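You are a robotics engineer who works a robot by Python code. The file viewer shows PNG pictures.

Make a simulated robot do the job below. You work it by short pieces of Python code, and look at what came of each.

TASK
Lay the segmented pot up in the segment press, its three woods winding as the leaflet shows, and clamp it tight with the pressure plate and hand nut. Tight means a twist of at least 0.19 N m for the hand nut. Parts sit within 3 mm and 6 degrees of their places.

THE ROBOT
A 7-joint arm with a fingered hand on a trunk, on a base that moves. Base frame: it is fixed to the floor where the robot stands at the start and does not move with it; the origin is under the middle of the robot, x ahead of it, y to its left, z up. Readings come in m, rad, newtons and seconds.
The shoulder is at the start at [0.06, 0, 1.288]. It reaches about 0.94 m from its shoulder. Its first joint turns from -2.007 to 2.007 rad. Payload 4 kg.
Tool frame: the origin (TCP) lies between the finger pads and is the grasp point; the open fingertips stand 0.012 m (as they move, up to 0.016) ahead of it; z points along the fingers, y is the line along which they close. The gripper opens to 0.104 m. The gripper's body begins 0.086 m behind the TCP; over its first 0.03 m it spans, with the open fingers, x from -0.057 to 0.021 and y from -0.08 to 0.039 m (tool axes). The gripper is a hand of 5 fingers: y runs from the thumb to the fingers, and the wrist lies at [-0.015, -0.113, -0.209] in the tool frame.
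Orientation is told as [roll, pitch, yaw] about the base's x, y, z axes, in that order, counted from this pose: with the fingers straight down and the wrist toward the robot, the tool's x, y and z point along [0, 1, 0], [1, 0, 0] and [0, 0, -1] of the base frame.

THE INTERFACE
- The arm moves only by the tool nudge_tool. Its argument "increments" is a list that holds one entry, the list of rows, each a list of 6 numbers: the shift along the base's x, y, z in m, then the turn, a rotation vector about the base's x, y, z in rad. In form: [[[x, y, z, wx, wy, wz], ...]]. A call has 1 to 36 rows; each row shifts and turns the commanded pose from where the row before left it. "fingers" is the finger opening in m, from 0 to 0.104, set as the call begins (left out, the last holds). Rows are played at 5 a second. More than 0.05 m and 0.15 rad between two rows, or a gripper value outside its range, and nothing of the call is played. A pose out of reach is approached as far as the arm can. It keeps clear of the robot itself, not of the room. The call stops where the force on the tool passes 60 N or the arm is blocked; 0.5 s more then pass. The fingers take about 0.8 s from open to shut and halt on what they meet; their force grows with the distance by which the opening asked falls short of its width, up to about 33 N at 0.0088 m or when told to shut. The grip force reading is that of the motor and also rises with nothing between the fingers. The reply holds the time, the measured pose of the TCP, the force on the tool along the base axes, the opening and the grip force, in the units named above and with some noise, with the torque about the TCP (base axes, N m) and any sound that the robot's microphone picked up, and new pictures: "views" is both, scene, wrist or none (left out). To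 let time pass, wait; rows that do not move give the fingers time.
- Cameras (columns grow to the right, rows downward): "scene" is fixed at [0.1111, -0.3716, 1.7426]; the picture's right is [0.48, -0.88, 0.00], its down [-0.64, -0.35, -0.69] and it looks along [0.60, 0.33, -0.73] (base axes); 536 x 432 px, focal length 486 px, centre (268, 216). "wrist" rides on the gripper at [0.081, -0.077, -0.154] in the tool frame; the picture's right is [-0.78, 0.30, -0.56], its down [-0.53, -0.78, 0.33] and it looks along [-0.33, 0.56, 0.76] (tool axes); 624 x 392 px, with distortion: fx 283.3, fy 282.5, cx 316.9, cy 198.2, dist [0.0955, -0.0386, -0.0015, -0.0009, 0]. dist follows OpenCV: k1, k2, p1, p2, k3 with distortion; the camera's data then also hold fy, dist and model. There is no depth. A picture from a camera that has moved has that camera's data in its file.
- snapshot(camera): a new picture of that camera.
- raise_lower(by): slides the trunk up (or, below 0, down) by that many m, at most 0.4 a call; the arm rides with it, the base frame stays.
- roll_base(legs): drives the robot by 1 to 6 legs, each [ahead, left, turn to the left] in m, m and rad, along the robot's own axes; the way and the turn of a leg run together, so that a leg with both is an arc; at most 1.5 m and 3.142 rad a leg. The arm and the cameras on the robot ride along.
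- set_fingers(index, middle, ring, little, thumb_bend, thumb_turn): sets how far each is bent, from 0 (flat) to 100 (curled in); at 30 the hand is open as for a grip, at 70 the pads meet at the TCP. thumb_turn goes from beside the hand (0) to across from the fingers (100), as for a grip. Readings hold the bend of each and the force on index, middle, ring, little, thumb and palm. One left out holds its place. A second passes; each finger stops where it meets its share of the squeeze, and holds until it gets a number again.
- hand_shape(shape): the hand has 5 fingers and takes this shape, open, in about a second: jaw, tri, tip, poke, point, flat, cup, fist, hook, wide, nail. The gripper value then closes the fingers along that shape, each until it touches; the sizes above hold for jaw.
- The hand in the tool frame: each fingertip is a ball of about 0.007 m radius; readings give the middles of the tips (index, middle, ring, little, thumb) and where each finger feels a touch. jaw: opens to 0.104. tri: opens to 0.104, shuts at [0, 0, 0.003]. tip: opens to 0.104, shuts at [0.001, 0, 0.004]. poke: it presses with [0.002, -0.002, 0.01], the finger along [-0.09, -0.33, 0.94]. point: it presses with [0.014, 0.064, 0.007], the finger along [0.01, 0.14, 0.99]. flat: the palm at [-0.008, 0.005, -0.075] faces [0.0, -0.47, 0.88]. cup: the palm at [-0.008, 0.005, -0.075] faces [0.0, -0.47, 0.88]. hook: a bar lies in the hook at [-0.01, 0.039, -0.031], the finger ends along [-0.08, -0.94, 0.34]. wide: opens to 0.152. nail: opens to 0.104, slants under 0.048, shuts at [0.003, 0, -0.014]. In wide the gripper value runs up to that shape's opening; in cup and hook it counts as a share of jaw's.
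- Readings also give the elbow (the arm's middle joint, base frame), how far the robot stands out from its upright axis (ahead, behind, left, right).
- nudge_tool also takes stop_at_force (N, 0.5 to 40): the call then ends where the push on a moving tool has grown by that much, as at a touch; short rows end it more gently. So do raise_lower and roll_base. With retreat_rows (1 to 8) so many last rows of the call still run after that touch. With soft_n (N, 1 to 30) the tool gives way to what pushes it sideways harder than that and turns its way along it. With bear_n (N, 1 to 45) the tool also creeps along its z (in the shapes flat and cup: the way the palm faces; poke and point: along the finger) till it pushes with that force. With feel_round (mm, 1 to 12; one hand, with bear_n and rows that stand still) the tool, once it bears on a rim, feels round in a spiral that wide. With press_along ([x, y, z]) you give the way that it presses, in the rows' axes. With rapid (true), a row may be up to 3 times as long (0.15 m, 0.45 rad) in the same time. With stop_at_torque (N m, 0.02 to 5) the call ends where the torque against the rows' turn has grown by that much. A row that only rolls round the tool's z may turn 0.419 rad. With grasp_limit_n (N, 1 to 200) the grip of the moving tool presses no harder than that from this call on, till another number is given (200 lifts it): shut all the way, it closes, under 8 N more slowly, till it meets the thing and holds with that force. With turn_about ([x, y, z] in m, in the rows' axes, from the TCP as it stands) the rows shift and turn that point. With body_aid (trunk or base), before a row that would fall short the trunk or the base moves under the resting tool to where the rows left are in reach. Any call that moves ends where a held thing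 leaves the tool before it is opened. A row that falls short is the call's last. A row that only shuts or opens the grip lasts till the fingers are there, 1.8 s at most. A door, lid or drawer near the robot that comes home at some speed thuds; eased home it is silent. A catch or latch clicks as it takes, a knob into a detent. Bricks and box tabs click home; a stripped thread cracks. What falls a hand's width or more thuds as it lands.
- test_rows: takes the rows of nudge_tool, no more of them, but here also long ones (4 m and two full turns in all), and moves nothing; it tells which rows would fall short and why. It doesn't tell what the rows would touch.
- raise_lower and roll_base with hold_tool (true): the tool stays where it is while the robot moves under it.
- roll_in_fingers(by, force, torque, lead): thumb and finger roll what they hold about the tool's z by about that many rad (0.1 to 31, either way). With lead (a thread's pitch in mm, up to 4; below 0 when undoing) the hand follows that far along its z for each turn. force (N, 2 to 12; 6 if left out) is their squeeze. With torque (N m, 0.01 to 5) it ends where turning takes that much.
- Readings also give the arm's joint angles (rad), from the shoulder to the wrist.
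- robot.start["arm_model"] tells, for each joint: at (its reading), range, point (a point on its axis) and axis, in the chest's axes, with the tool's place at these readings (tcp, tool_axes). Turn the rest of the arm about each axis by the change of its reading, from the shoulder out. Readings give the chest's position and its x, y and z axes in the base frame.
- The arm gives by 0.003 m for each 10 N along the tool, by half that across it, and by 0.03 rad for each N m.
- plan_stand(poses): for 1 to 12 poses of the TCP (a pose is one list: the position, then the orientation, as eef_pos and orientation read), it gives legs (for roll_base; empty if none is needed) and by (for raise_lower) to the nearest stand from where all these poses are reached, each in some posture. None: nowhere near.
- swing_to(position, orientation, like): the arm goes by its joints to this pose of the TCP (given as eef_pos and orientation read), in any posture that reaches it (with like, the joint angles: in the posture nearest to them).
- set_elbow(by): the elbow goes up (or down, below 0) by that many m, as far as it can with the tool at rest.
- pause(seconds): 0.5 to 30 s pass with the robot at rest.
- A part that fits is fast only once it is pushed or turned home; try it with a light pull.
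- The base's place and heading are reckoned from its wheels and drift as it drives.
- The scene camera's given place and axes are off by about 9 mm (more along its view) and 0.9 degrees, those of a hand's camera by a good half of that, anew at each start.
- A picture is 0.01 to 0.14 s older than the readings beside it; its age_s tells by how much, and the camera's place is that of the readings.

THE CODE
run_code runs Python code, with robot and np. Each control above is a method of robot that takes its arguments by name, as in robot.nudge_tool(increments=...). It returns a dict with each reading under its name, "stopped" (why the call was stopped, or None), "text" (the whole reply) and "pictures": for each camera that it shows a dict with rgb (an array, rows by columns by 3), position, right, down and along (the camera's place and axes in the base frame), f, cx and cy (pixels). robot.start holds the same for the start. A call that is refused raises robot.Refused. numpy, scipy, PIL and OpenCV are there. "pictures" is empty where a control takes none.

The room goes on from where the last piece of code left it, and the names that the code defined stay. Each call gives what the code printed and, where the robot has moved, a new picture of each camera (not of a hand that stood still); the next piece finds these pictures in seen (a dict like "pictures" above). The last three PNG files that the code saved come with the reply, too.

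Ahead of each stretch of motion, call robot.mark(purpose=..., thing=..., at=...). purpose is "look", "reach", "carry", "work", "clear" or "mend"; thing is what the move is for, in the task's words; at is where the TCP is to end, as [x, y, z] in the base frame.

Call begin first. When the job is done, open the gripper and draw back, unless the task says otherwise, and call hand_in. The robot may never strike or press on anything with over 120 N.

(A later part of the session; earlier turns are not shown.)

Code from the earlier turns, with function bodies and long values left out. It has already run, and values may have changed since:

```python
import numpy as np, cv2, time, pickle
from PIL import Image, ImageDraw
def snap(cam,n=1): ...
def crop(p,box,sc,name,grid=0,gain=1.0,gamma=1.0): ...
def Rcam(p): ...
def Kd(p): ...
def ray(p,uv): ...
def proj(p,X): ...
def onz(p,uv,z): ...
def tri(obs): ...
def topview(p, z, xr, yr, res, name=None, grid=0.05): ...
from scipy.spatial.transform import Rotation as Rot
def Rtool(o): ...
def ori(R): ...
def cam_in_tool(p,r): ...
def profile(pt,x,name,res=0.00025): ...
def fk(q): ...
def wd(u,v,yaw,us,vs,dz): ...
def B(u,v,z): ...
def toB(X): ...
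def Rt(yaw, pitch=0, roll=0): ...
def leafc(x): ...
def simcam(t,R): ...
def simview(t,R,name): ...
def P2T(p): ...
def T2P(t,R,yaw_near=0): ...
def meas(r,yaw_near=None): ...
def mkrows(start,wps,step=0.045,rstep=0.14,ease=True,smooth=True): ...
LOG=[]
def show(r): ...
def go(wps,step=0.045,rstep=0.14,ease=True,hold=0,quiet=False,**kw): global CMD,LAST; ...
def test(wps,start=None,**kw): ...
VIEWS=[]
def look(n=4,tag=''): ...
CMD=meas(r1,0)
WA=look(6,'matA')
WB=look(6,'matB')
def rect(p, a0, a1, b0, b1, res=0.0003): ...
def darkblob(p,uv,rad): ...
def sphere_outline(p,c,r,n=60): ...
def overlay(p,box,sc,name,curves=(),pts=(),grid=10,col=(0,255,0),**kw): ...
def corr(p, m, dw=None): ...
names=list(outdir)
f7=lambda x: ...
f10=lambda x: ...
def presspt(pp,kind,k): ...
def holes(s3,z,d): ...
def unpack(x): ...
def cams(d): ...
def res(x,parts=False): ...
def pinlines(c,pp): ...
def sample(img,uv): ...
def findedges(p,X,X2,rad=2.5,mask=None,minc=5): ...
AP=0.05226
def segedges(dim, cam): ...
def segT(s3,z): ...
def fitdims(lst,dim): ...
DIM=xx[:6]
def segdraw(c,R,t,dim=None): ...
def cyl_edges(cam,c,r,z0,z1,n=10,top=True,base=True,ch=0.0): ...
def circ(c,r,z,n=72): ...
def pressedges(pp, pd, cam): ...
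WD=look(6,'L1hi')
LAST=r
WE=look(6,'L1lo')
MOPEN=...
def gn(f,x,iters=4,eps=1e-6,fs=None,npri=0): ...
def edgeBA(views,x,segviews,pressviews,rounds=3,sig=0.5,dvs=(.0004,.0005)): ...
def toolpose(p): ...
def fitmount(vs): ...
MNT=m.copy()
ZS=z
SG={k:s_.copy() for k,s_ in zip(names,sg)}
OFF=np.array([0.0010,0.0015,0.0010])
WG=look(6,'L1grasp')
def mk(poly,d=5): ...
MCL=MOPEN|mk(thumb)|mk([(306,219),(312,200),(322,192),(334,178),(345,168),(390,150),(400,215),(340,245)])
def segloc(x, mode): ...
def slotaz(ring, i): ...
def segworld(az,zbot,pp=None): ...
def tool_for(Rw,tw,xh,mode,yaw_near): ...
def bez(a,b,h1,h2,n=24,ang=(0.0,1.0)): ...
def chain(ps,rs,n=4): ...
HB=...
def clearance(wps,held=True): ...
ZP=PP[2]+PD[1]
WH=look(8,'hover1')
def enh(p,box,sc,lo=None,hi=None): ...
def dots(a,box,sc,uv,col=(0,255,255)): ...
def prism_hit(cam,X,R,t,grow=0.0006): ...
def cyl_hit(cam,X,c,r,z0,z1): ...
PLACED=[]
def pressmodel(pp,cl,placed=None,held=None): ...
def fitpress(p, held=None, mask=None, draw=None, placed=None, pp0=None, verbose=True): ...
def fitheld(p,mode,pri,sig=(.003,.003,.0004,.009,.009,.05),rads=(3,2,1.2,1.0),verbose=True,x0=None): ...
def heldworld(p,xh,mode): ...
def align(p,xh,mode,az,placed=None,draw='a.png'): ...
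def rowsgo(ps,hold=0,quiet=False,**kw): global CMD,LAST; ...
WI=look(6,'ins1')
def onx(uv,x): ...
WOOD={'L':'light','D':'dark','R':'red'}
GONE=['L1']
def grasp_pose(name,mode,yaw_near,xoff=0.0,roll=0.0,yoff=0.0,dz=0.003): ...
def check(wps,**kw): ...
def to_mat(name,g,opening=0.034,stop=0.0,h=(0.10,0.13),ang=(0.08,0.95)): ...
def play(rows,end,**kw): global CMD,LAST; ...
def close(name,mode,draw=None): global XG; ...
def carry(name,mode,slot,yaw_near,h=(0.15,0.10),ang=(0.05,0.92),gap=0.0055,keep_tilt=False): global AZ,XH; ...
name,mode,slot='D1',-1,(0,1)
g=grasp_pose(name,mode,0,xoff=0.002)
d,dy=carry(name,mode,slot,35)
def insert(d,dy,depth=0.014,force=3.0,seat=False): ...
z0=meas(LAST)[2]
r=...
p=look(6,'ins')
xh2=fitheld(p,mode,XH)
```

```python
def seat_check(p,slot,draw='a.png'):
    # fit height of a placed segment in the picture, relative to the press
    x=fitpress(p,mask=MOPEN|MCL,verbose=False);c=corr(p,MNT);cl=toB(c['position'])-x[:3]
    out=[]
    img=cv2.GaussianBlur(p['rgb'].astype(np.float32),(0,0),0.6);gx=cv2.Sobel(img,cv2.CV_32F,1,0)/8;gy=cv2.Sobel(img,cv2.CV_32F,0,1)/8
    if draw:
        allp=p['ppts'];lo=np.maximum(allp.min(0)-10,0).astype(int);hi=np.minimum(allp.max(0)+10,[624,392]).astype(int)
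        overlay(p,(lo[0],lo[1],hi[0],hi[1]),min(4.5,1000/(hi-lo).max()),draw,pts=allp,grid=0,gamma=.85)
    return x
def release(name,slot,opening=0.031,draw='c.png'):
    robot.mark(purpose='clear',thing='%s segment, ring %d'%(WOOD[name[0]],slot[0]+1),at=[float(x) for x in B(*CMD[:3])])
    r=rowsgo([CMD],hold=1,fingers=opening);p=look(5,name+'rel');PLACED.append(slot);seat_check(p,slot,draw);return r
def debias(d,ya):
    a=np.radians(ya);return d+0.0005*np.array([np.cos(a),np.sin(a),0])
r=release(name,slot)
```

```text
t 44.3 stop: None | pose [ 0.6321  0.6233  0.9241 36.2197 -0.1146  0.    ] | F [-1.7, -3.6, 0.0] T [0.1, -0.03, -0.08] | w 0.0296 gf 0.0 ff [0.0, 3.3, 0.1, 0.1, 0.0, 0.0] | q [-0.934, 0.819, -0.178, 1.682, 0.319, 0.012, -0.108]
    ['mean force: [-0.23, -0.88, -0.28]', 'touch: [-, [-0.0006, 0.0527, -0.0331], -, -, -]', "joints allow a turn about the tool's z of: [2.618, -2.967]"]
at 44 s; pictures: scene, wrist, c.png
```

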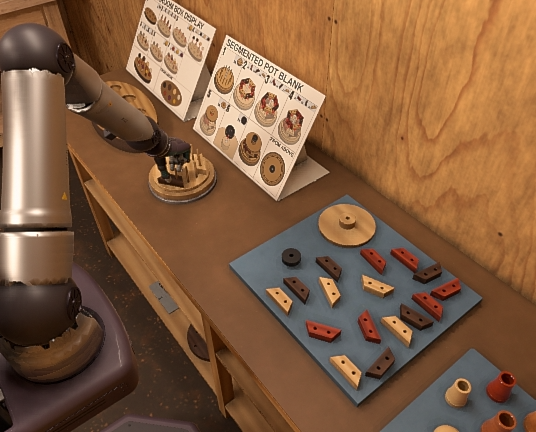

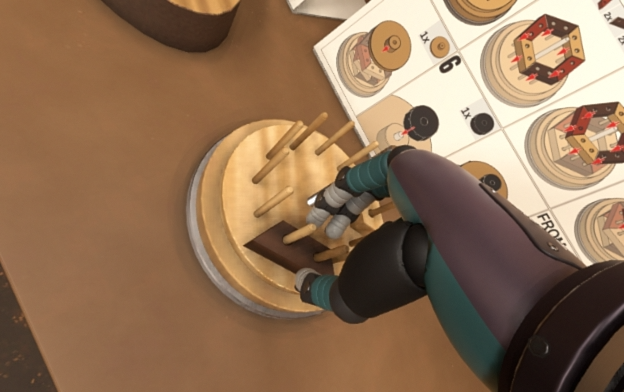

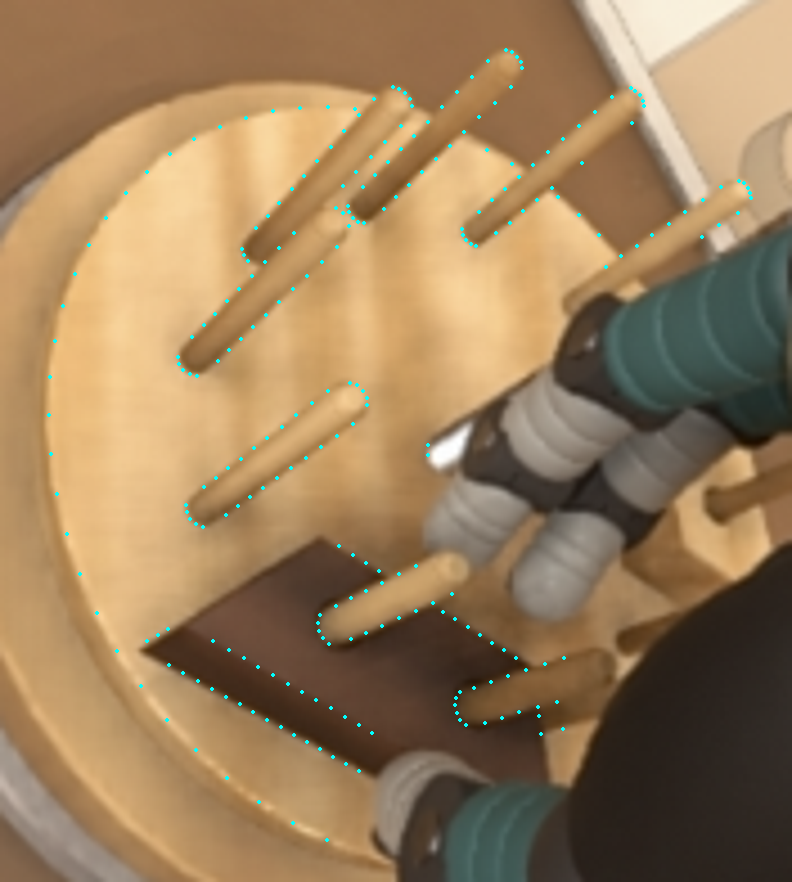

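```python
HB[24+4:24+12,1]+=np.array([0,.002,.004,.007,.007,.005,.002,0])
def to_mat(name,g,opening=0.031,stop=0.0,h=(0.10,0.13),ang=(0.08,0.95),side=0.0,purpose='reach'):
    a=np.radians(CMD[3]);sh=np.array([-np.sin(a),np.cos(a),0,0,0,0])*side
    first=CMD+sh+[0,0,0.010,0,0,0]
    up=first.copy();up[2]=max(first[2]+0.005,ZP+0.022)
    pre=g+[0,0,max(stop,0.028),0,0,0]
    wp=[up]+bez(up,pre,h[0],h[1],ang=ang)
    cl=clearance(wp[3:],False)
    assert cl.min()>2,cl
    rows=mkrows(CMD,[first])[0]+mkrows(first,wp)[0]
    if not stop:
        for dz in(0.012,0.009,0.005,0.002): rows.append([0,0,-dz,0,0,0])
    t=robot.test_rows(increments=[rows])['text']
    if not t.startswith('every row is in reach'): print(t);raise RuntimeError('reach')
    robot.mark(purpose=purpose,thing=WOOD[name[0]]+' segment',at=[float(x) for x in B(*g[:3])])
    return play(rows,pre if stop else g,**({} if opening is None else dict(fingers=opening)))
def refine(name,g,draw='b.png'):
    # where the segment lies relative to the hand, from the picture; returns the corrected grasp pose
    p=look(6,name+'pre');p['gone']=list(GONE);c=corr(p,MNT);x=np.r_[SG[name],ZS]
    for rad in(4,3,2,1.2,1.0):
        R,t=segT(x[:3],x[3]);P,Q,L=segedges(DIM,R.T@(c['position']-t));uv,n,w=findedges(c,P@R.T+t,Q@R.T+t,rad,MOPEN|MCL);w=w*L
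        def f(x):
            R,t=segT(x[:3],x[3]);return np.r_[((proj(c,P@R.T+t)-uv)*n).sum(1)*w/.35,(x-np.r_[SG[name],ZS])/[.003,.003,.03,.001]]
        x,r_,cov=gn(f,x,2,fs=max(.8,.8*rad),npri=4)
    cur=T2P(*toolpose(p),CMD[3])
    new=g.copy();dd=(np.r_[x[:2],x[3]]-np.r_[SG[name][:2],ZS])-(cur[:3]-CMD[:3]-OFF);new[:3]+=dd;new[3]+=np.degrees(x[2]-SG[name][2])-(cur[3]-CMD[3])
    print('refine mm',dd*1000,'yaw',new[3]-g[3],'n',(w>0).sum())
    if draw:
        pts=[segdraw(c,*segT(x[:3],x[3]))];overlay(p,(220,160,380,330),5,draw,pts=np.vstack(pts),grid=0,gamma=.8)
    return new
def down(g):
    top=g.copy();top[2]=g[2]+0.020
    return rowsgo([top]+[g+[0,0,z,0,0,0] for z in(0.015,0.011,0.008,0.005,0.002,0)],stop_at_force=3)
name,mode,slot='D5',1,(0,4)
g=grasp_pose(name,mode,0,xoff=0.009,yoff=-0.001)
r=to_mat(name,g,opening=None,stop=0.028,side=-0.002,h=(0.11,0.13))
g=refine(name,g)
```

```text
t 49.5 stop: None | pose [ 0.8229 -0.0506  0.9118 14.3327  0.0573  0.0573] | F [-0.9, 0.5, 0.1] T [-0.01, 0.02, -0.02] | w 0.0303 gf 0.0 ff [0.1, 0.1, 0.0, 0.1, 0.1, 0.1] | q [0.782, 1.119, 0.44, 1.176, 0.236, 0.48, -1.11]
    ["joints allow a turn about the tool's z of: [2.618, -1.047]"]
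refine mm [-1.3853 -0.3554 -0.3654] yaw 0.07647747101609603 n 95
at 50 s; pictures: scene, wrist, b.png
```

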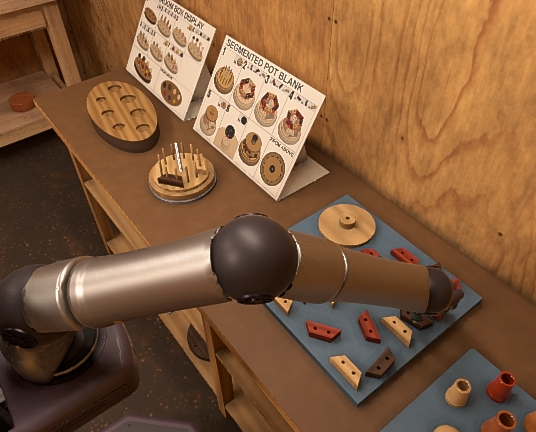

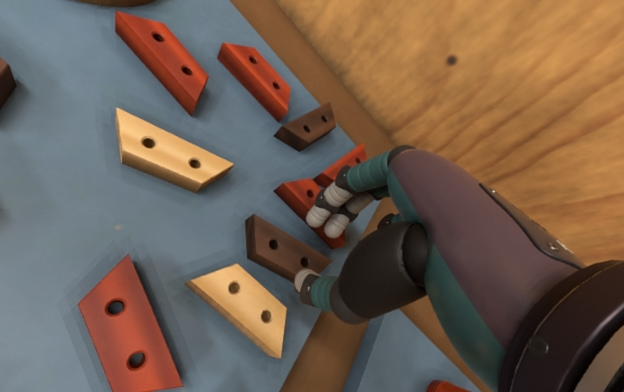

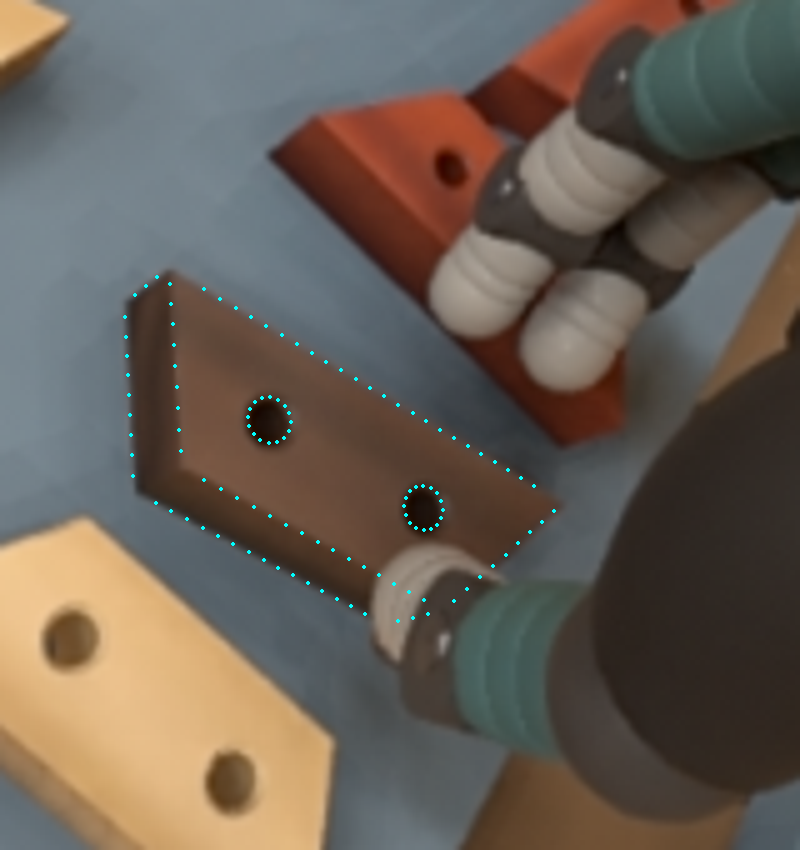

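```python
r=down(g)
assert not r['stopped']
r=close(name,mode,'b.png')
d,dy=carry(name,mode,slot,35)
```

```text
t 51.5 stop: stopped in row 7: the force on the tool changed by as much as was asked; the commanded pose now lies on the row's line, as far along as the tool got | pose [ 0.8211 -0.0516  0.8884 14.3327  0.1146  0.0573] | F [-0.7, 0.2, 1.0] T [-0.02, -0.05, -0.01] | w 0.0305 gf 0.0 ff [0.1, 1.3, 0.1, 0.0, 0.0, 0.0] | q [0.794, 1.162, 0.454, 1.175, 0.232, 0.449, -1.138]
    ['touch: [-, [-0.0084, 0.0372, 0.0022], -, -, -]', "joints allow a turn about the tool's z of: [2.618, -1.047]", "stopped in row 7: the force on the tool changed by as much as was asked; the commanded pose now lies on the row's line, as far along as the tool got"]
Traceback (most recent call last):
  File "code38", line 3, in <module>
    assert not r['stopped']
           ^^^^^^^^^^^^^^^^
AssertionError
at 52 s; pictures: scene, wrist
```

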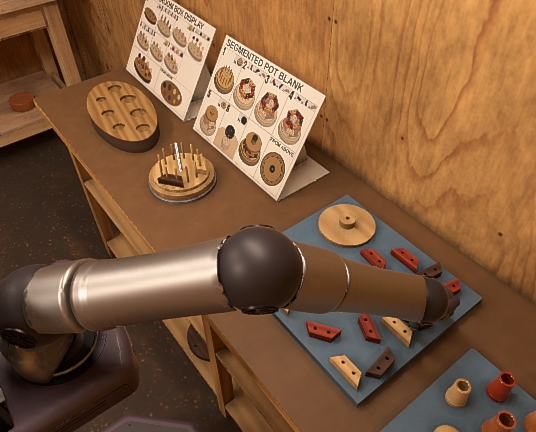

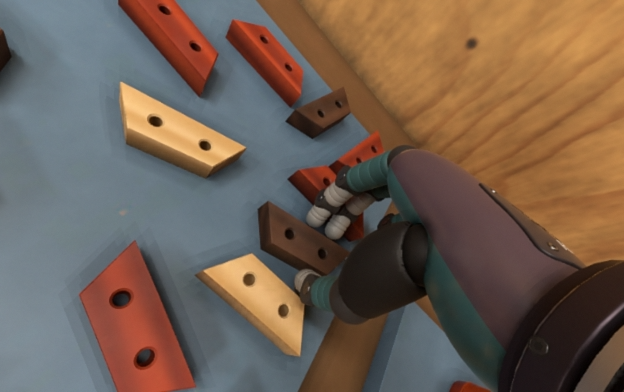

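```python
robot.mark(purpose='mend',thing='dark segment',at=[float(x) for x in B(*g[:3])])
a=np.radians(g[3]);b0=CMD+np.array([-np.cos(a),-np.sin(a),0,0,0,0])*0.0017
r=rowsgo([b0,b0]+[b0-[0,0,z,0,0,0] for z in(.0015,.003,.0045,.006,.007)],fingers=0.0275,stop_at_force=4,hold=1)
```

```text
t 53.3 stop: None | pose [ 0.8183 -0.0525  0.8809 14.3327  0.0573  0.0573] | F [0.0, 0.0, -0.4] T [0.0, 0.01, -0.01] | w 0.0281 gf 0.0 ff [0.1, 0.0, 0.0, 0.0, 0.0, 0.0] | q [0.799, 1.173, 0.456, 1.178, 0.23, 0.438, -1.147]
    ["joints allow a turn about the tool's z of: [2.618, -1.047]"]
at 53 s; pictures: scene, wrist
```

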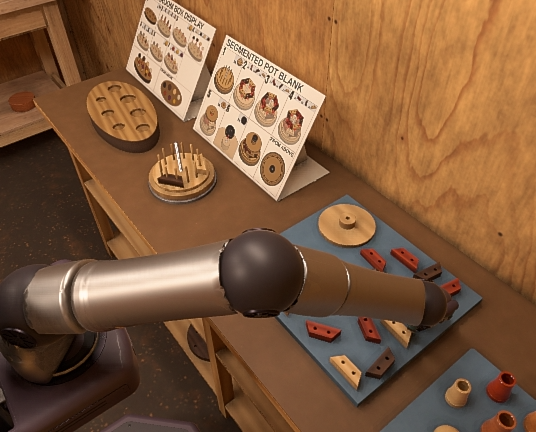

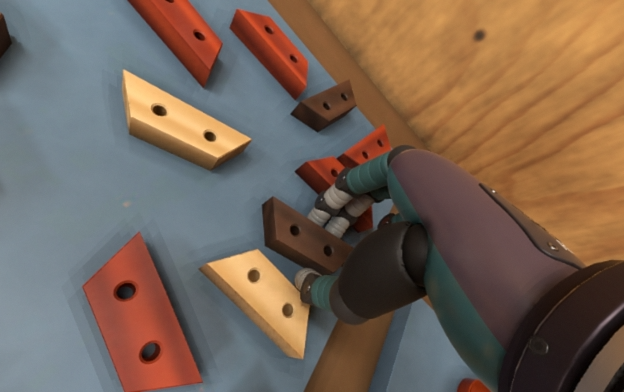

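```python
robot.mark(purpose='reach',thing='dark segment',at=[float(x) for x in B(*CMD[:3])])
r=close(name,mode,'b.png')
d,dy=carry(name,mode,slot,35)
```

```text
t 54.9 stop: None | pose [ 0.8181 -0.0525  0.8806 14.3327  0.0573  0.0573] | F [0.2, -0.3, 0.0] T [0.0, 0.02, 0.02] | w 0.0189 gf 7.6 ff [4.1, 4.5, 0.1, 0.0, 8.5, 0.0] | q [0.799, 1.175, 0.456, 1.178, 0.23, 0.438, -1.147]
    ['mean force: [0.01, 0.11, -0.06]', 'touch: [[0.0099, 0.0108, 0.004], [-0.0075, 0.0114, 0.0041], -, -, [-0.0006, -0.0142, 0.0033]]', "joints allow a turn about the tool's z of: [2.618, -1.047]"]
expected [ 8.8369  2.8893 -2.6775] [ 0.0572 -0.0574  0.1178]
held [ 9.6322 -0.933  -4.3378] [-0.2277 -0.4085  0.8127] sd [0.1446 0.2024 0.343 ] n 95 med 0.28 in 0.71
t 60.3 stop: None | pose [ 0.7219  0.6809  0.9585 36.5061 -0.      0.1719] | F [-1.0, 0.3, -0.4] T [-0.02, -0.01, 0.03] | w 0.0186 gf 8.6 ff [4.6, 3.7, 0.1, 0.0, 8.3, 0.0] | q [-0.852, 0.958, -0.162, 1.248, 0.147, 0.3, 0.03]
    ['touch: [[0.0091, 0.0115, 0.0035], [-0.0097, 0.0109, 0.0038], -, -, [0.0016, -0.0145, 0.0034]]', "joints allow a turn about the tool's z of: [1.571, -1.571]"]
held [ 9.7912 -0.7147 -4.6971] [-0.6061 -0.5303  2.0244] sd [0.1271 0.1761 0.2791] n 94 med 0.24 in 0.74
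press [ 0.2407 -1.7495  0.0285] [0.1749 0.1155 0.0086] sd [0.0382 0.0319 0.1371] n 288 med 0.18 in 0.83
need du,dv,dz mm [ 1.869   0.1423 -4.0141] dyaw 1.18 tilt [0.1127 0.7347]
at 60 s; pictures: scene, wrist, b.png, a.png
```

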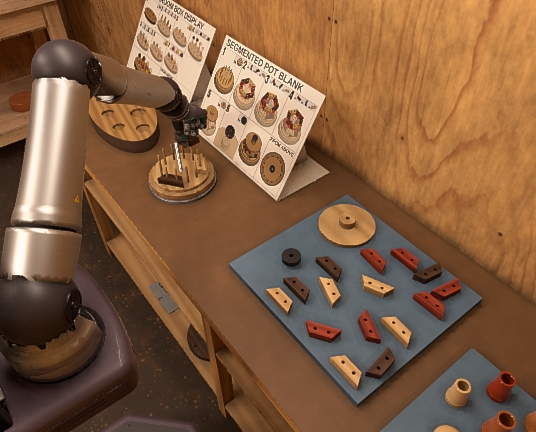

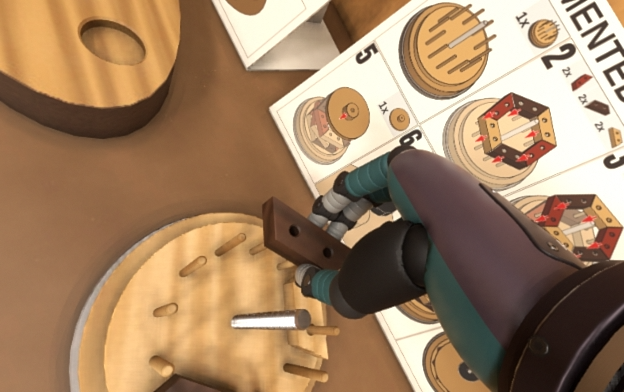

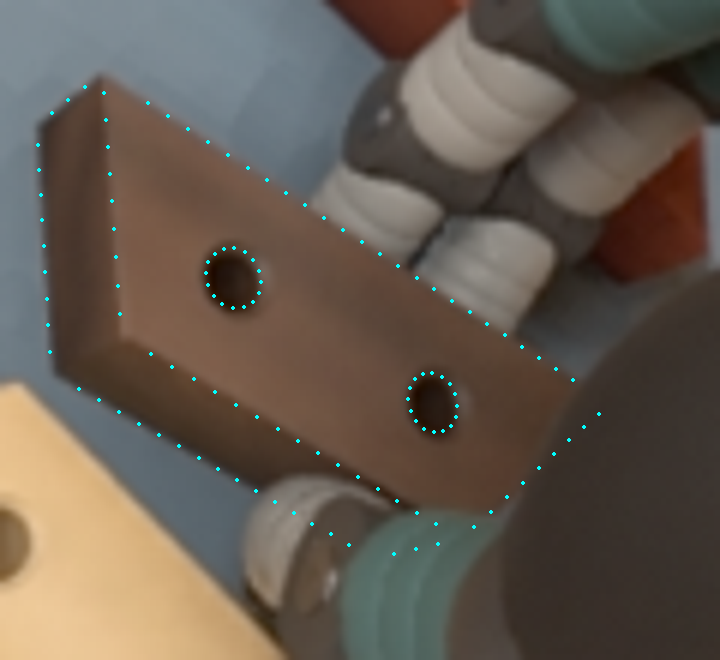

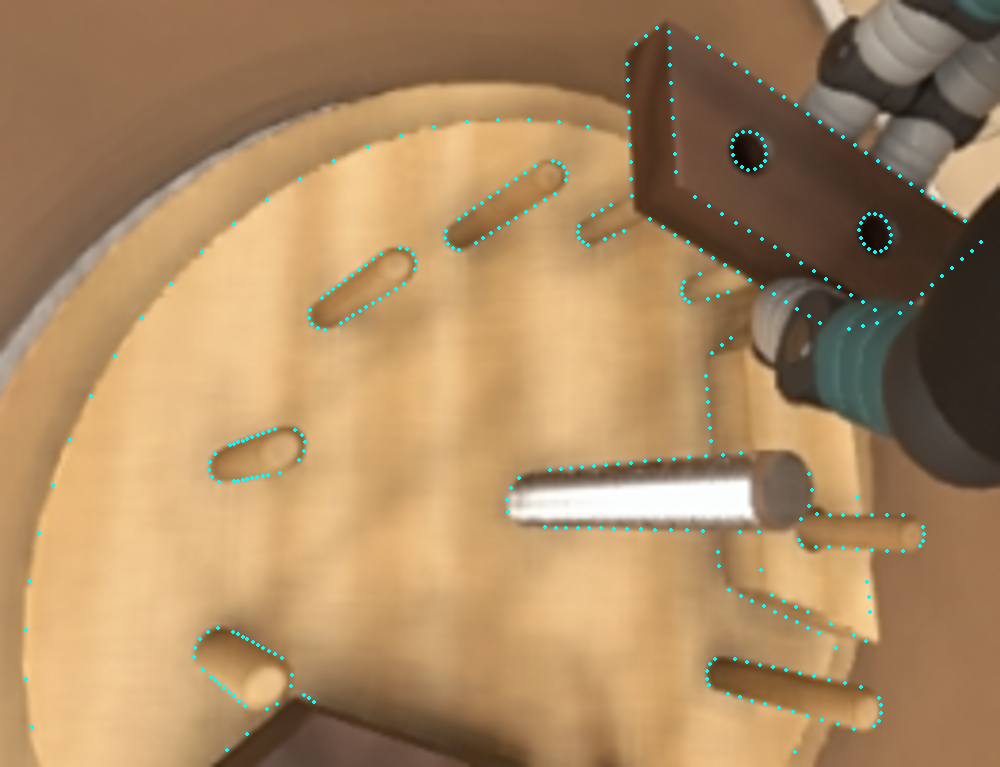

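```python
p=VIEWS[-1];pg=VIEWS[-2];print(p['tips'],pg['tips'])
xa=fitheld(pg,mode,XG,sig=(.003,.003,.002,.06,.06,.05),x0=XG);ha=pg['hpts']
xb=fitheld(p,mode,XG,sig=(.003,.003,.002,.06,.06,.05),x0=XH)
box=(255,190,355,280)
def gam(p,box,sc,g=0.55):
    a=cv2.resize(p['rgb'][box[1]:box[3],box[0]:box[2]].astype(np.float32),None,fx=sc,fy=sc,interpolation=cv2.INTER_CUBIC)
    return (255*np.clip(a/200,0,1)**g).astype(np.uint8)
Image.fromarray(np.vstack([np.hstack([gam(pg,box,7),gam(p,box,7)]),np.hstack([dots(gam(pg,box,7),box,7,ha),dots(gam(p,box,7),box,7,p['hpts'])])])).save('b.png')
d,dy=align(p,xb,mode,AZ,draw=None)
```

```text
[[ 0.0087  0.0158  0.0039]
 [-0.0088  0.016   0.004 ]
 [-0.0251 -0.0051 -0.0648]
 [-0.0373 -0.0048 -0.0702]
 [ 0.0008 -0.0186  0.0033]] [[ 0.0087  0.0158  0.0039]
 [-0.008   0.0161  0.0035]
 [-0.0258 -0.0074 -0.0631]
 [-0.0362 -0.0075 -0.0677]
 [ 0.     -0.0192  0.0026]]
held [10.1542 -2.1001 -5.7723] [-2.9592 -0.1051  0.4543] sd [0.1669 0.2167 0.3788] n 85 med 0.16 in 0.94
held [10.2488 -1.8666 -6.0498] [-3.3672  0.1499  1.5506] sd [0.1706 0.2278 0.3834] n 86 med 0.17 in 0.92
press [ 0.2406 -1.7494  0.0295] [0.1749 0.1155 0.0085] sd [0.0382 0.0319 0.137 ] n 288 med 0.18 in 0.83
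need du,dv,dz mm [ 2.4854 -0.2154 -5.3979] dyaw 0.70 tilt [-2.0553  2.5764]
at 60 s; pictures: b.png
```

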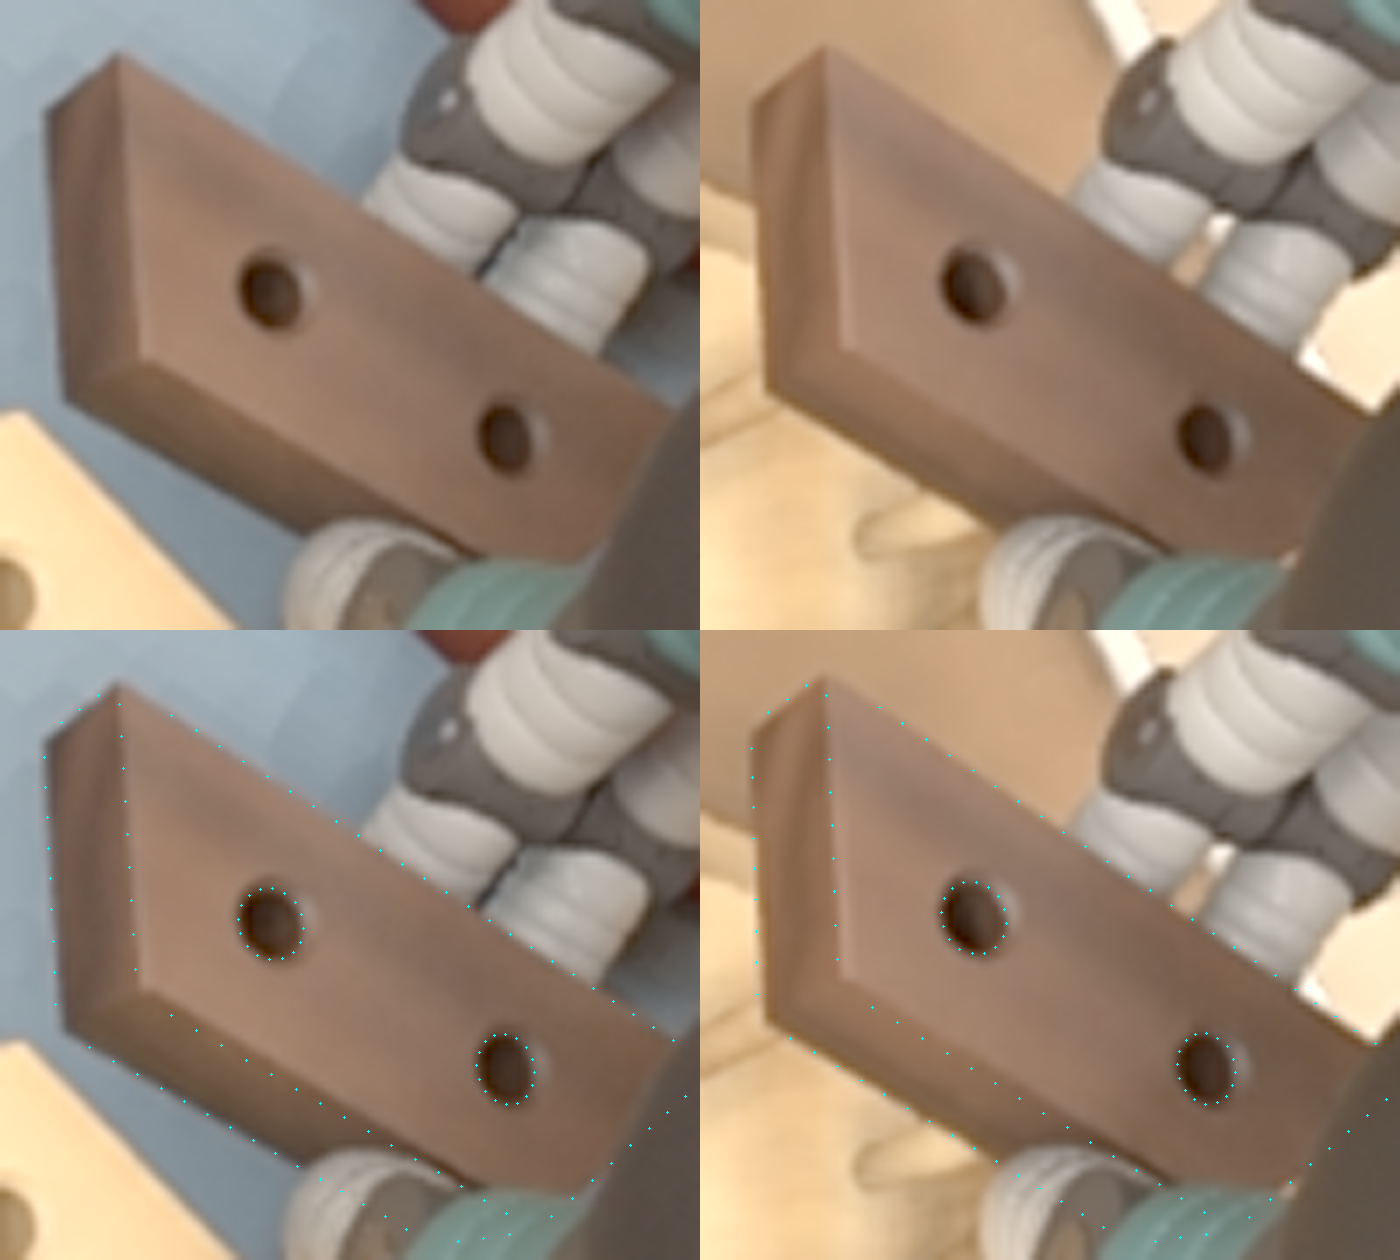

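```python
_seg_old=segedges
def segedges(dim,cam):
    P,Q,L=_seg_old(dim[:6],cam)
    if len(dim)>6: P[-32:,2]-=dim[6];Q[-32:,2]-=dim[6]
    return P,Q,L
def fitdims2(items,dim,fixed=(5,)):
    # items: (view,name); each has own u,v,yaw,z with a prior on z
    x=np.r_[dim,np.concatenate([np.r_[SG[k],ZS] for _,k in items])];x00=x.copy();nd=len(dim)
    for it,rad in enumerate((4,3,2,1.2,1.0,1.0)):
        E=[]
        for j,(p,k) in enumerate(items):
            s4=x[nd+4*j:nd+4*j+4];R,t=segT(s4[:3],s4[3]);c=corr(p,MNT);cl=R.T@(c['position']-t);P,Q,L=segedges(x[:nd],cl)
            uv,n,w=findedges(c,P@R.T+t,Q@R.T+t,rad,MOPEN|MCL);E.append((c,cl,uv,n,w*L))
        def f(x):
            o=[]
            for j,(c,cl,uv,n,w) in enumerate(E):
                s4=x[nd+4*j:nd+4*j+4];R,t=segT(s4[:3],s4[3]);P,_,_=segedges(x[:nd],cl);o.append(((proj(c,P@R.T+t)-uv)*n).sum(1)*w/.35)
            o.append((x[nd+3::4]-ZS)/.0007);o.append((x[:nd]-x00[:nd])/np.array([.002 if (i not in fixed and it>1) else 1e-6 for i in range(nd)]))
            return np.concatenate(o)
        x,r_,cov=gn(f,x,1,fs=max(.8,.8*rad),npri=len(items)+nd,eps=1e-7)
    print(x[:nd]*1000,'z',(x[nd+3::4]-ZS)*1000,'med',np.median(np.abs(r_[r_!=0]))*.35);return x[:nd]
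pre=[v for v in VIEWS if v['tag']=='D5pre'][0];pD1=[v for v in VIEWS if v['tag']=='D1grasp'][0]
d0=np.r_[DIM[:5],0.028,0.0005]
dl=fitdims2([(pre,'L4'),(pre,'L5'),(WE,'L1'),(WD,'L1'),(WB,'L1'),(WA,'L2'),(pg,'L4')],d0,())
dd_=fitdims2([(pre,'D5'),(pre,'D4'),(WE,'D1'),(WA,'D3'),(WA,'D1'),(WB,'D3')],d0,())
dr=fitdims2([(pre,'R1'),(pre,'R2'),(pre,'R5'),(pg,'R5'),(WA,'R6')],d0,())
```

```text
[12.7568 12.1684 18.6879  0.2378  3.3927 28.1762  1.2513] z [ 0.3063 -0.377   0.0724 -0.0694  0.1104 -0.4262  0.977 ] med 0.0908368374692282
[12.6992 12.0622 18.3461  0.3243  3.3694 28.0597  0.7595] z [ 0.3217 -0.1262  0.2739  0.3794 -0.5336 -0.0814] med 0.09119989309700036
[12.7693 12.2299 18.5997  0.264   3.3213 28.0842  0.7647] z [-0.1554 -0.2147  0.696   1.1078 -0.5808] med 0.10264215442672443
at 60 s; pictures: none, as the robot has not moved
```

```python
DIM_OLD=DIM.copy()
DIM=np.array([.01273,.01215,.0182,.00027,.00336,.02808,.0009])
def intool(d,ya):
    a=np.radians(ya);return np.array([-np.sin(a)*d[0]+np.cos(a)*d[1],np.cos(a)*d[0]+np.sin(a)*d[1],d[2]])*1000
loose=(.003,.003,.0008,.02,.02,.05)
print('L1');x1=fitheld(WG,1,[0,0,-.0024,0,0,.03],sig=loose)
for q in(WH,WI):
    x2=fitheld(q,1,x1);d_,_=align(q,x2,1,slotaz(0,3),placed=[],draw=None);print('   tool',intool(d_,q['cmd'][3]))
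print('D1');x1=fitheld(pD1,-1,[.0025,0,-.0023,0,0,.03],sig=loose)
for q in [v for v in VIEWS if v['tag'] in('D1hover','ins')]:
    x2=fitheld(q,-1,x1);d_,_=align(q,x2,-1,slotaz(0,1),placed=[(0,3)],draw=None);print('   tool',intool(d_,q['cmd'][3]))
print('D5');XG=fitheld(pg,1,[.009,0,-.003,0,0,.01],sig=loose)
XH=fitheld(p,1,XG,sig=(.003,.003,.0005,.015,.015,.05));d,dy=align(p,XH,1,AZ,draw='a.png')
```

```text
L1
held [-0.721  -1.0177 -3.4027] [ 0.131  -0.1407  1.629 ] sd [0.1588 0.1903 0.3304] n 83 med 0.11 in 0.95
held [-0.7364 -1.5714 -3.3832] [0.0547 0.1184 1.0368] sd [0.1386 0.1729 0.2927] n 82 med 0.12 in 0.88
press [-0.3123 -2.4581  0.8328] [ 0.0743 -0.1101 -0.0126] sd [0.0239 0.0446 0.1405] n 251 med 0.14 in 0.92
need du,dv,dz mm [ 0.2604 -0.7537 -6.9073] dyaw -1.00 tilt [ 0.1605 -0.1759]
   tool [-0.597   0.5286 -6.9073]
held [-0.6037 -1.5148 -3.5815] [0.0421 0.2651 3.3455] sd [0.1416 0.1798 0.298 ] n 79 med 0.11 in 0.91
press [ 0.1342 -0.5019  0.1836] [ 0.1214 -0.0609  0.1507] sd [0.025  0.0435 0.1364] n 217 med 0.14 in 0.90
need du,dv,dz mm [ 0.1685 -0.4349 12.5753] dyaw 2.16 tilt [-0.1889 -0.0471]
   tool [-0.3337  0.3258 12.5753]
D1
held [ 1.9595  0.6464 -3.0897] [ 0.6631 -0.6737  2.2737] sd [0.1916 0.2314 0.4113] n 83 med 0.08 in 0.95
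held [ 1.9849  0.8427 -2.9417] [ 1.0141 -0.6656  1.1853] sd [0.1432 0.1676 0.2921] n 82 med 0.08 in 0.96
press [-1.0849 -0.5854  0.5308] [ 0.1299 -0.0917  0.0444] sd [0.1125 0.0584 0.1918] n 212 med 0.20 in 0.91
need du,dv,dz mm [-2.259 -0.117 -5.664] dyaw -0.86 tilt [ 1.42   -0.5458]
   tool [ 1.2903 -1.8579 -5.664 ]
held [ 2.0526  1.1043 -2.9889] [ 0.7466 -0.5967  1.3878] sd [0.1447 0.1696 0.2939] n 83 med 0.09 in 0.94
press [ 0.3006 -0.733   0.4357] [ 0.1408 -0.0635 -0.061 ] sd [0.1211 0.0594 0.1968] n 206 med 0.18 in 0.87
need du,dv,dz mm [-0.2711  0.6432  2.7869] dyaw 0.69 tilt [ 0.975  -0.2724]
   tool [0.6788 0.1627 2.7869]
held [ 2.011   1.4579 -3.1115] [ 1.0094 -0.7595  1.2885] sd [0.1459 0.1813 0.3061] n 81 med 0.16 in 0.81
press [ 0.6291 -0.7368  0.6941] [ 0.1514 -0.2014 -0.0717] sd [0.1105 0.0509 0.158 ] n 196 med 0.20 in 0.88
need du,dv,dz mm [-0.5708  0.3191 32.0477] dyaw 0.58 tilt [ 1.3666 -0.4061]
   tool [ 0.5953 -0.2707 32.0477]
D5
held [ 9.553  -1.3466 -5.0917] [-0.0528 -0.6541  0.6992] sd [0.1395 0.1791 0.3096] n 95 med 0.12 in 0.96
held [ 9.7136 -1.1583 -5.4178] [-0.3367 -0.6586  2.0434] sd [0.1313 0.169  0.2806] n 94 med 0.11 in 0.93
press [ 0.2407 -1.7496  0.0815] [0.1721 0.1227 0.0145] sd [0.038  0.0318 0.1365] n 289 med 0.18 in 0.84
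need du,dv,dz mm [ 2.2175  0.5576 -4.4429] dyaw 1.20 tilt [0.3709 0.5973]
at 60 s; pictures: a.png
```

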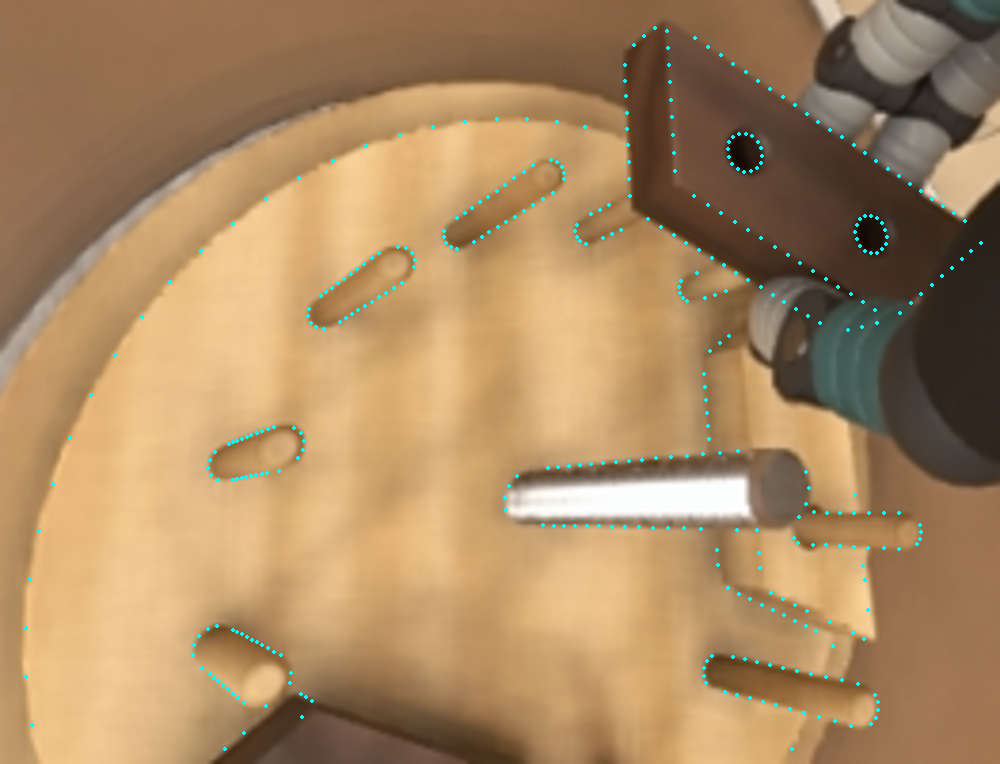

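```python
def debias(d,ya,mode):
    a=np.radians(ya);ex=np.array([-np.sin(a),np.cos(a),0]);ey=np.array([np.cos(a),np.sin(a),0])
    return d+(ex*0.00015 if mode>0 else -ex*0.0004+ey*0.0005)
def put(name,mode,slot,d,dy,depth,force=4.5,seat=False,opening=0.031,auto=True):
    z0=meas(LAST)[2];r=insert(debias(d,CMD[3],mode),dy,depth,force,seat)
    p=look(5,name+'ins');xh2=fitheld(p,mode,XH,sig=(.003,.003,.0006,.015,.015,.05));d2,_=align(p,xh2,mode,AZ,draw='b.png')
    F=toB(r.get('mean force',r['contact_force']));print('   resid tool',intool(d2,CMD[3]),'F tool',intool(F,CMD[3])/1000)
    if auto and d2[2]>0.008 and np.hypot(*d2[:2])<0.0015: return release(name,slot,opening)
    print('NOT RELEASED')
r=put(name,mode,slot,d,dy,0.0125)
```

```text
t 62.9 stop: None | pose [ 0.7266  0.6816  0.9415 37.4802 -0.2292  0.2865] | F [-2.1, -0.5, 1.3] T [0.02, 0.0, -0.04] | w 0.0191 gf 8.3 ff [3.7, 3.6, 0.0, 0.0, 9.4, 0.0] | q [-0.829, 0.998, -0.134, 1.225, 0.143, 0.281, 0.005]
    ['mean force: [-1.82, -0.88, 0.52]', 'touch: [[0.0088, 0.0111, 0.0038], [-0.0089, 0.0109, 0.0037], -, -, [-0.0009, -0.0143, 0.0037]]', "joints allow a turn about the tool's z of: [1.571, -1.396]"]
held [ 9.4123 -1.9433 -5.8315] [-0.2089 -1.059   0.8745] sd [0.1399 0.1884 0.3107] n 94 med 0.12 in 0.90
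press [ 0.1213 -1.1307  0.5881] [0.2104 0.0358 0.0028] sd [0.0339 0.0277 0.1193] n 267 med 0.18 in 0.88
need du,dv,dz mm [-0.4313 -0.0254 12.5282] dyaw -0.93 tilt [0.8031 0.7135]
   resid tool [ 0.2437 -0.3568 12.5282] F tool [-0.4065 -1.9803  0.52  ]
t 64.6 stop: None | pose [ 0.727   0.6818  0.9415 37.4802 -0.1146  0.2865] | F [-0.4, 0.4, -0.1] T [0.02, 0.0, 0.04] | w 0.0299 gf 0.0 ff [0.1, 0.1, 0.0, 0.0, 0.0, 0.0] | q [-0.829, 0.998, -0.134, 1.225, 0.143, 0.281, 0.005]
    ['mean force: [-0.36, -0.19, 0.07]', "joints allow a turn about the tool's z of: [1.571, -1.396]"]
at 65 s; pictures: scene, wrist, b.png, c.png
```

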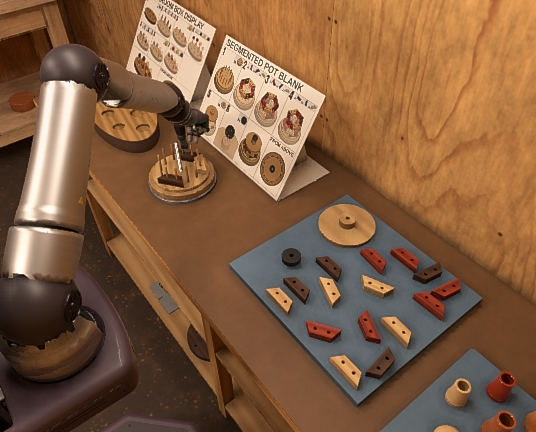

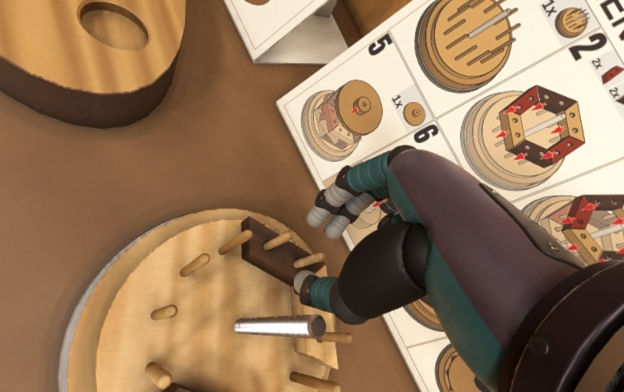

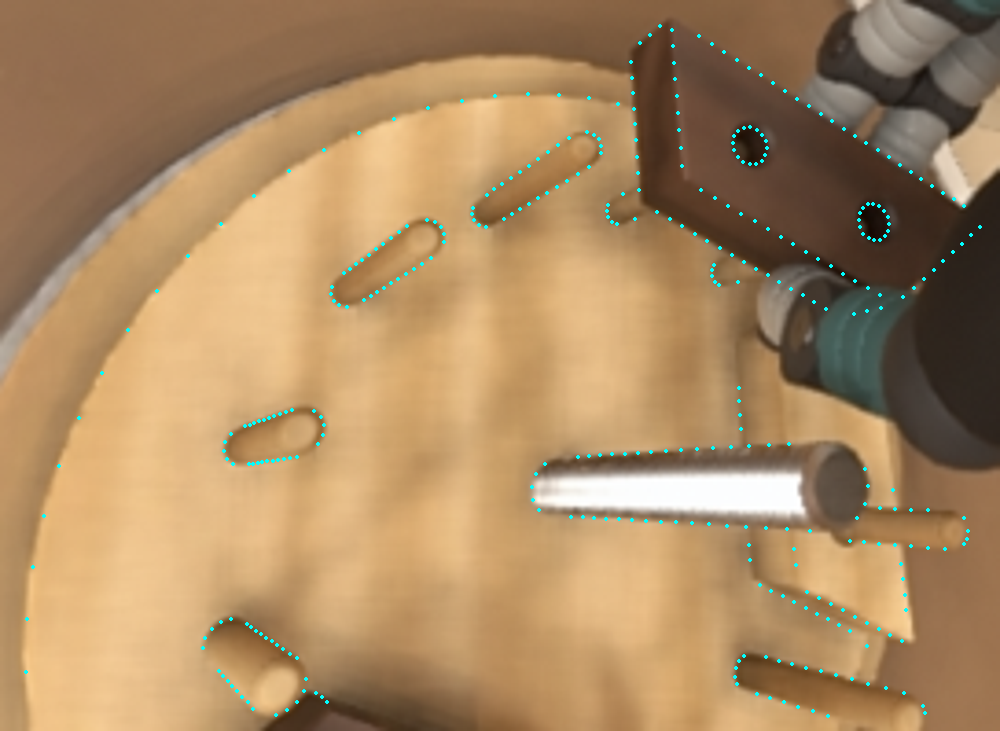

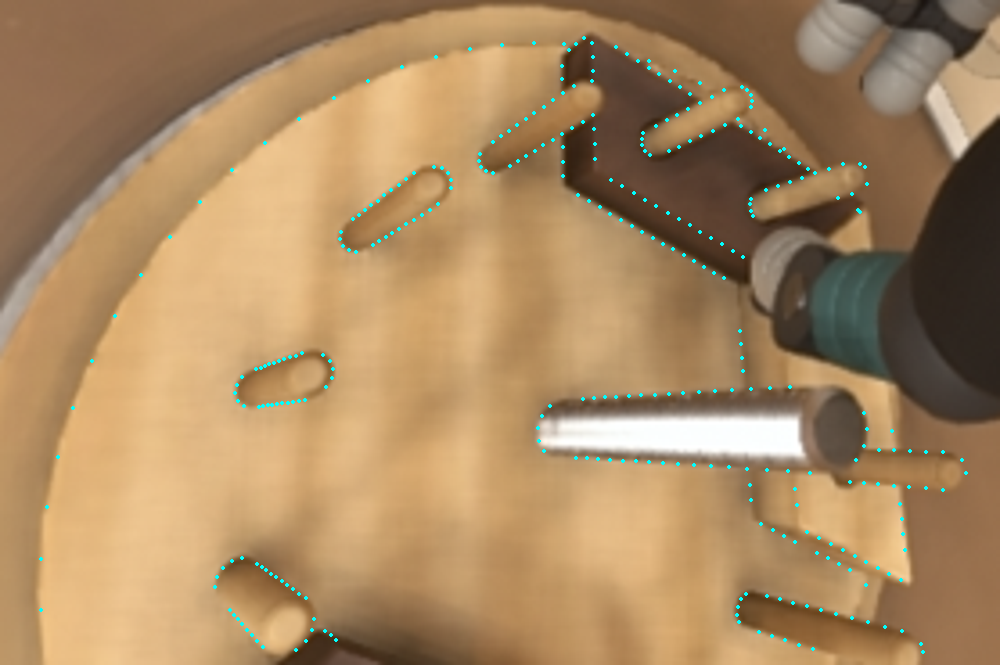

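```python
def handballs(op=0.031):
    e=(op-0.031)/2
    return np.array(chain([(0,-.023-e,.0027),(.001,-.032-.8*e,-.017),(.004,-.039-.4*e,-.05),(.005,-.03,-.085)],[.0073,.008,.011,.018])+chain([(.0088,.0225+e,.0042),(.009,.0315+.9*e,-.005),(.01,.040+.6*e,-.031),(.012,.03,-.075)],[.007,.0075,.008,.01])+chain([(-.0087,.0225+e,.0035),(-.009,.0345+.9*e,-.004),(-.0085,.0504+.6*e,-.033),(-.009,.033,-.08)],[.007,.0075,.008,.01])+chain([(-.025,-.007,-.058),(-.026,0,-.04),(-.027,.022,-.036),(-.028,.03,-.078)],[.007,.007,.008,.01])+chain([(-.036,-.007,-.064),(-.04,0,-.05),(-.044,.016,-.046),(-.046,.026,-.08)],[.007,.007,.008,.01]))
HB=handballs(0.031)
from matplotlib.path import Path as _P
def segdist(X,s3):
    a=s3[2];L=(X[:,:2]-s3[:2])@np.array([[np.cos(a),-np.sin(a)],[np.sin(a),np.cos(a)]]);T=np.tan(np.pi/6);A,Bq=DIM[:2]
    c=np.array([[A,-(AP+A)*T],[A,(AP+A)*T],[-Bq,(AP-Bq)*T],[-Bq,-(AP-Bq)*T]]);ds=[]
    for i in range(4):
        e=c[(i+1)%4]-c[i];t=np.clip((L-c[i])@e/(e@e),0,1);ds.append(np.linalg.norm(L-c[i]-t[:,None]*e,axis=1))
    dh=np.min(ds,0)*~_P(c).contains_points(L);return np.hypot(dh,np.maximum(X[:,2]-ZS,0))
NUT=np.array([.7208,.238]);PLATE=np.array([.8985,.2387])
def matroom(name,g,op=0.031,gone=None):
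    gone=GONE if gone is None else gone
    Bs=handballs(op);t,R=P2T(np.r_[g[:3]+OFF,g[3:]]);X=toB(Bs[:,:3]@R.T+t);o={}
    for k in names:
        if k in gone or k==name:continue
        dd=segdist(X,SG[k])-Bs[:,3]
        if dd.min()<0.008:o[k]=(round(dd.min()*1000,1),int(dd.argmin()//12))
    for k,c,r_,zt in(('nut',NUT,.023,.889),('plate',PLATE,.071,.878)):
        dd=np.hypot(np.maximum(np.linalg.norm(X[:,:2]-c,axis=1)-r_,0),np.maximum(X[:,2]-zt,0))-Bs[:,3]
        if dd.min()<0.008:o[k]=round(dd.min()*1000,1)
    return o
plan=[('R6',1,33,0,0,(0,5)),('R1',-1,0,.005,0,(0,2)),('L6',-1,0,.005,0,(0,0)),('L4',1,23,0,0,(1,3)),('L2',-1,0,.005,0,(1,0)),('D2',-1,0,.005,0,(1,1)),('D6',1,97,0,0,(1,4)),('R2',-1,0,.005,0,(1,2)),('R3',-1,-100,.005,0,(1,5)),('R4',-1,0,.005,0,(2,5)),('R5',1,-23,0,0,(2,2)),('L5',-1,0,.005,0,(2,0)),('L3',1,160,0,0,(2,3)),('D3',1,180,0,0,(2,4)),('D4',-1,-100,.005,0,(2,1))]
gn_=list(GONE)
for nm,md,ya,xo,ro,sl in plan:
    print(nm,round(slotaz(*sl),1),matroom(nm,grasp_pose(nm,md,ya,xoff=xo,roll=ro),gone=gn_));gn_.append(nm)
```

```text
Traceback (most recent call last):
  File "code45", line 6, in <module>
    from matplotlib.path import Path as _P
ModuleNotFoundError: No module named 'matplotlib'
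at 65 s; pictures: none, as the robot has not moved
```

```python
def segdist(X,s3):
    a=s3[2];L=(X[:,:2]-s3[:2])@np.array([[np.cos(a),-np.sin(a)],[np.sin(a),np.cos(a)]]);T=np.tan(np.pi/6);A,Bq=DIM[:2]
    c=np.array([[A,-(AP+A)*T],[A,(AP+A)*T],[-Bq,(AP-Bq)*T],[-Bq,-(AP-Bq)*T]]);ds=[];ins=np.ones(len(X),bool)
    for i in range(4):
        e=c[(i+1)%4]-c[i];t=np.clip((L-c[i])@e/(e@e),0,1);ds.append(np.linalg.norm(L-c[i]-t[:,None]*e,axis=1));ins&=((L-c[i])@[e[1],-e[0]])<0
    dh=np.min(ds,0)*~ins;return np.hypot(dh,np.maximum(X[:,2]-ZS,0))
NUT=np.array([.7208,.238]);PLATE=np.array([.8985,.2387])
def matroom(name,g,op=0.031,gone=None):
    gone=GONE if gone is None else gone
    Bs=handballs(op);t,R=P2T(np.r_[g[:3]+OFF,g[3:]]);X=toB(Bs[:,:3]@R.T+t);o={}
    for k in names:
        if k in gone or k==name:continue
        dd=segdist(X,SG[k])-Bs[:,3]
        if dd.min()<0.008:o[k]=(float(round(dd.min()*1000,1)),int(dd.argmin()//12))
    for k,c,r_,zt in(('nut',NUT,.023,.889),('plate',PLATE,.071,.878)):
        dd=np.hypot(np.maximum(np.linalg.norm(X[:,:2]-c,axis=1)-r_,0),np.maximum(X[:,2]-zt,0))-Bs[:,3]
        if dd.min()<0.008:o[k]=float(round(dd.min()*1000,1))
    return o
plan=[('R6',1,33,0,0,(0,5)),('R1',-1,0,.005,0,(0,2)),('L6',-1,0,.005,0,(0,0)),('L4',1,23,0,0,(1,3)),('D2',-1,0,.005,0,(1,1)),('D6',1,97,0,0,(1,4)),('R2',-1,0,.005,0,(1,2)),('L5',-1,0,.005,0,(1,0)),('R3',-1,-100,.005,0,(1,5)),('R4',-1,0,.005,0,(2,5)),('R5',1,-23,0,0,(2,2)),('L2',-1,0,.005,0,(2,0)),('L3',1,160,0,0,(2,3)),('D3',1,180,0,0,(2,4)),('D4',-1,-100,.005,0,(2,1))]
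gn_=list(GONE)
for nm,md,ya,xo,ro,sl in plan:
    print(nm,round(slotaz(*sl),1),matroom(nm,grasp_pose(nm,md,ya,xoff=xo,roll=ro),gone=gn_));gn_.append(nm)
print('D3 out',matroom('D3',grasp_pose('D3',-1,0,xoff=.005)),'L2 in',matroom('L2',grasp_pose('L2',1,180)),'L3 in',matroom('L3',grasp_pose('L3',1,180)),'L3 out',matroom('L3',grasp_pose('L3',-1,0,xoff=.005)),'D2 in',matroom('D2',grasp_pose('D2',1,180)))
```

```text
R6 95.7 {}
R1 275.7 {'R2': (5.7, 2)}
L6 155.7 {'D6': (3.0, 2)}
L4 5.7 {}
D2 245.7 {}
D6 65.7 {}
R2 305.7 {}
L5 185.7 {}
R3 125.7 {'D4': (6.6, 0)}
R4 155.7 {}
R5 335.7 {}
L2 215.7 {'D3': (-6.1, 2)}
L3 35.7 {'D3': (3.9, 2)}
D3 95.7 {}
D4 275.7 {}
D3 out {'L2': (2.5, 0), 'L3': (7.0, 2)} L2 in {'D3': (2.0, 0)} L3 in {'D3': (3.9, 2)} L3 out {} D2 in {'L3': (2.7, 1)}
at 65 s; pictures: none, as the robot has not moved
```

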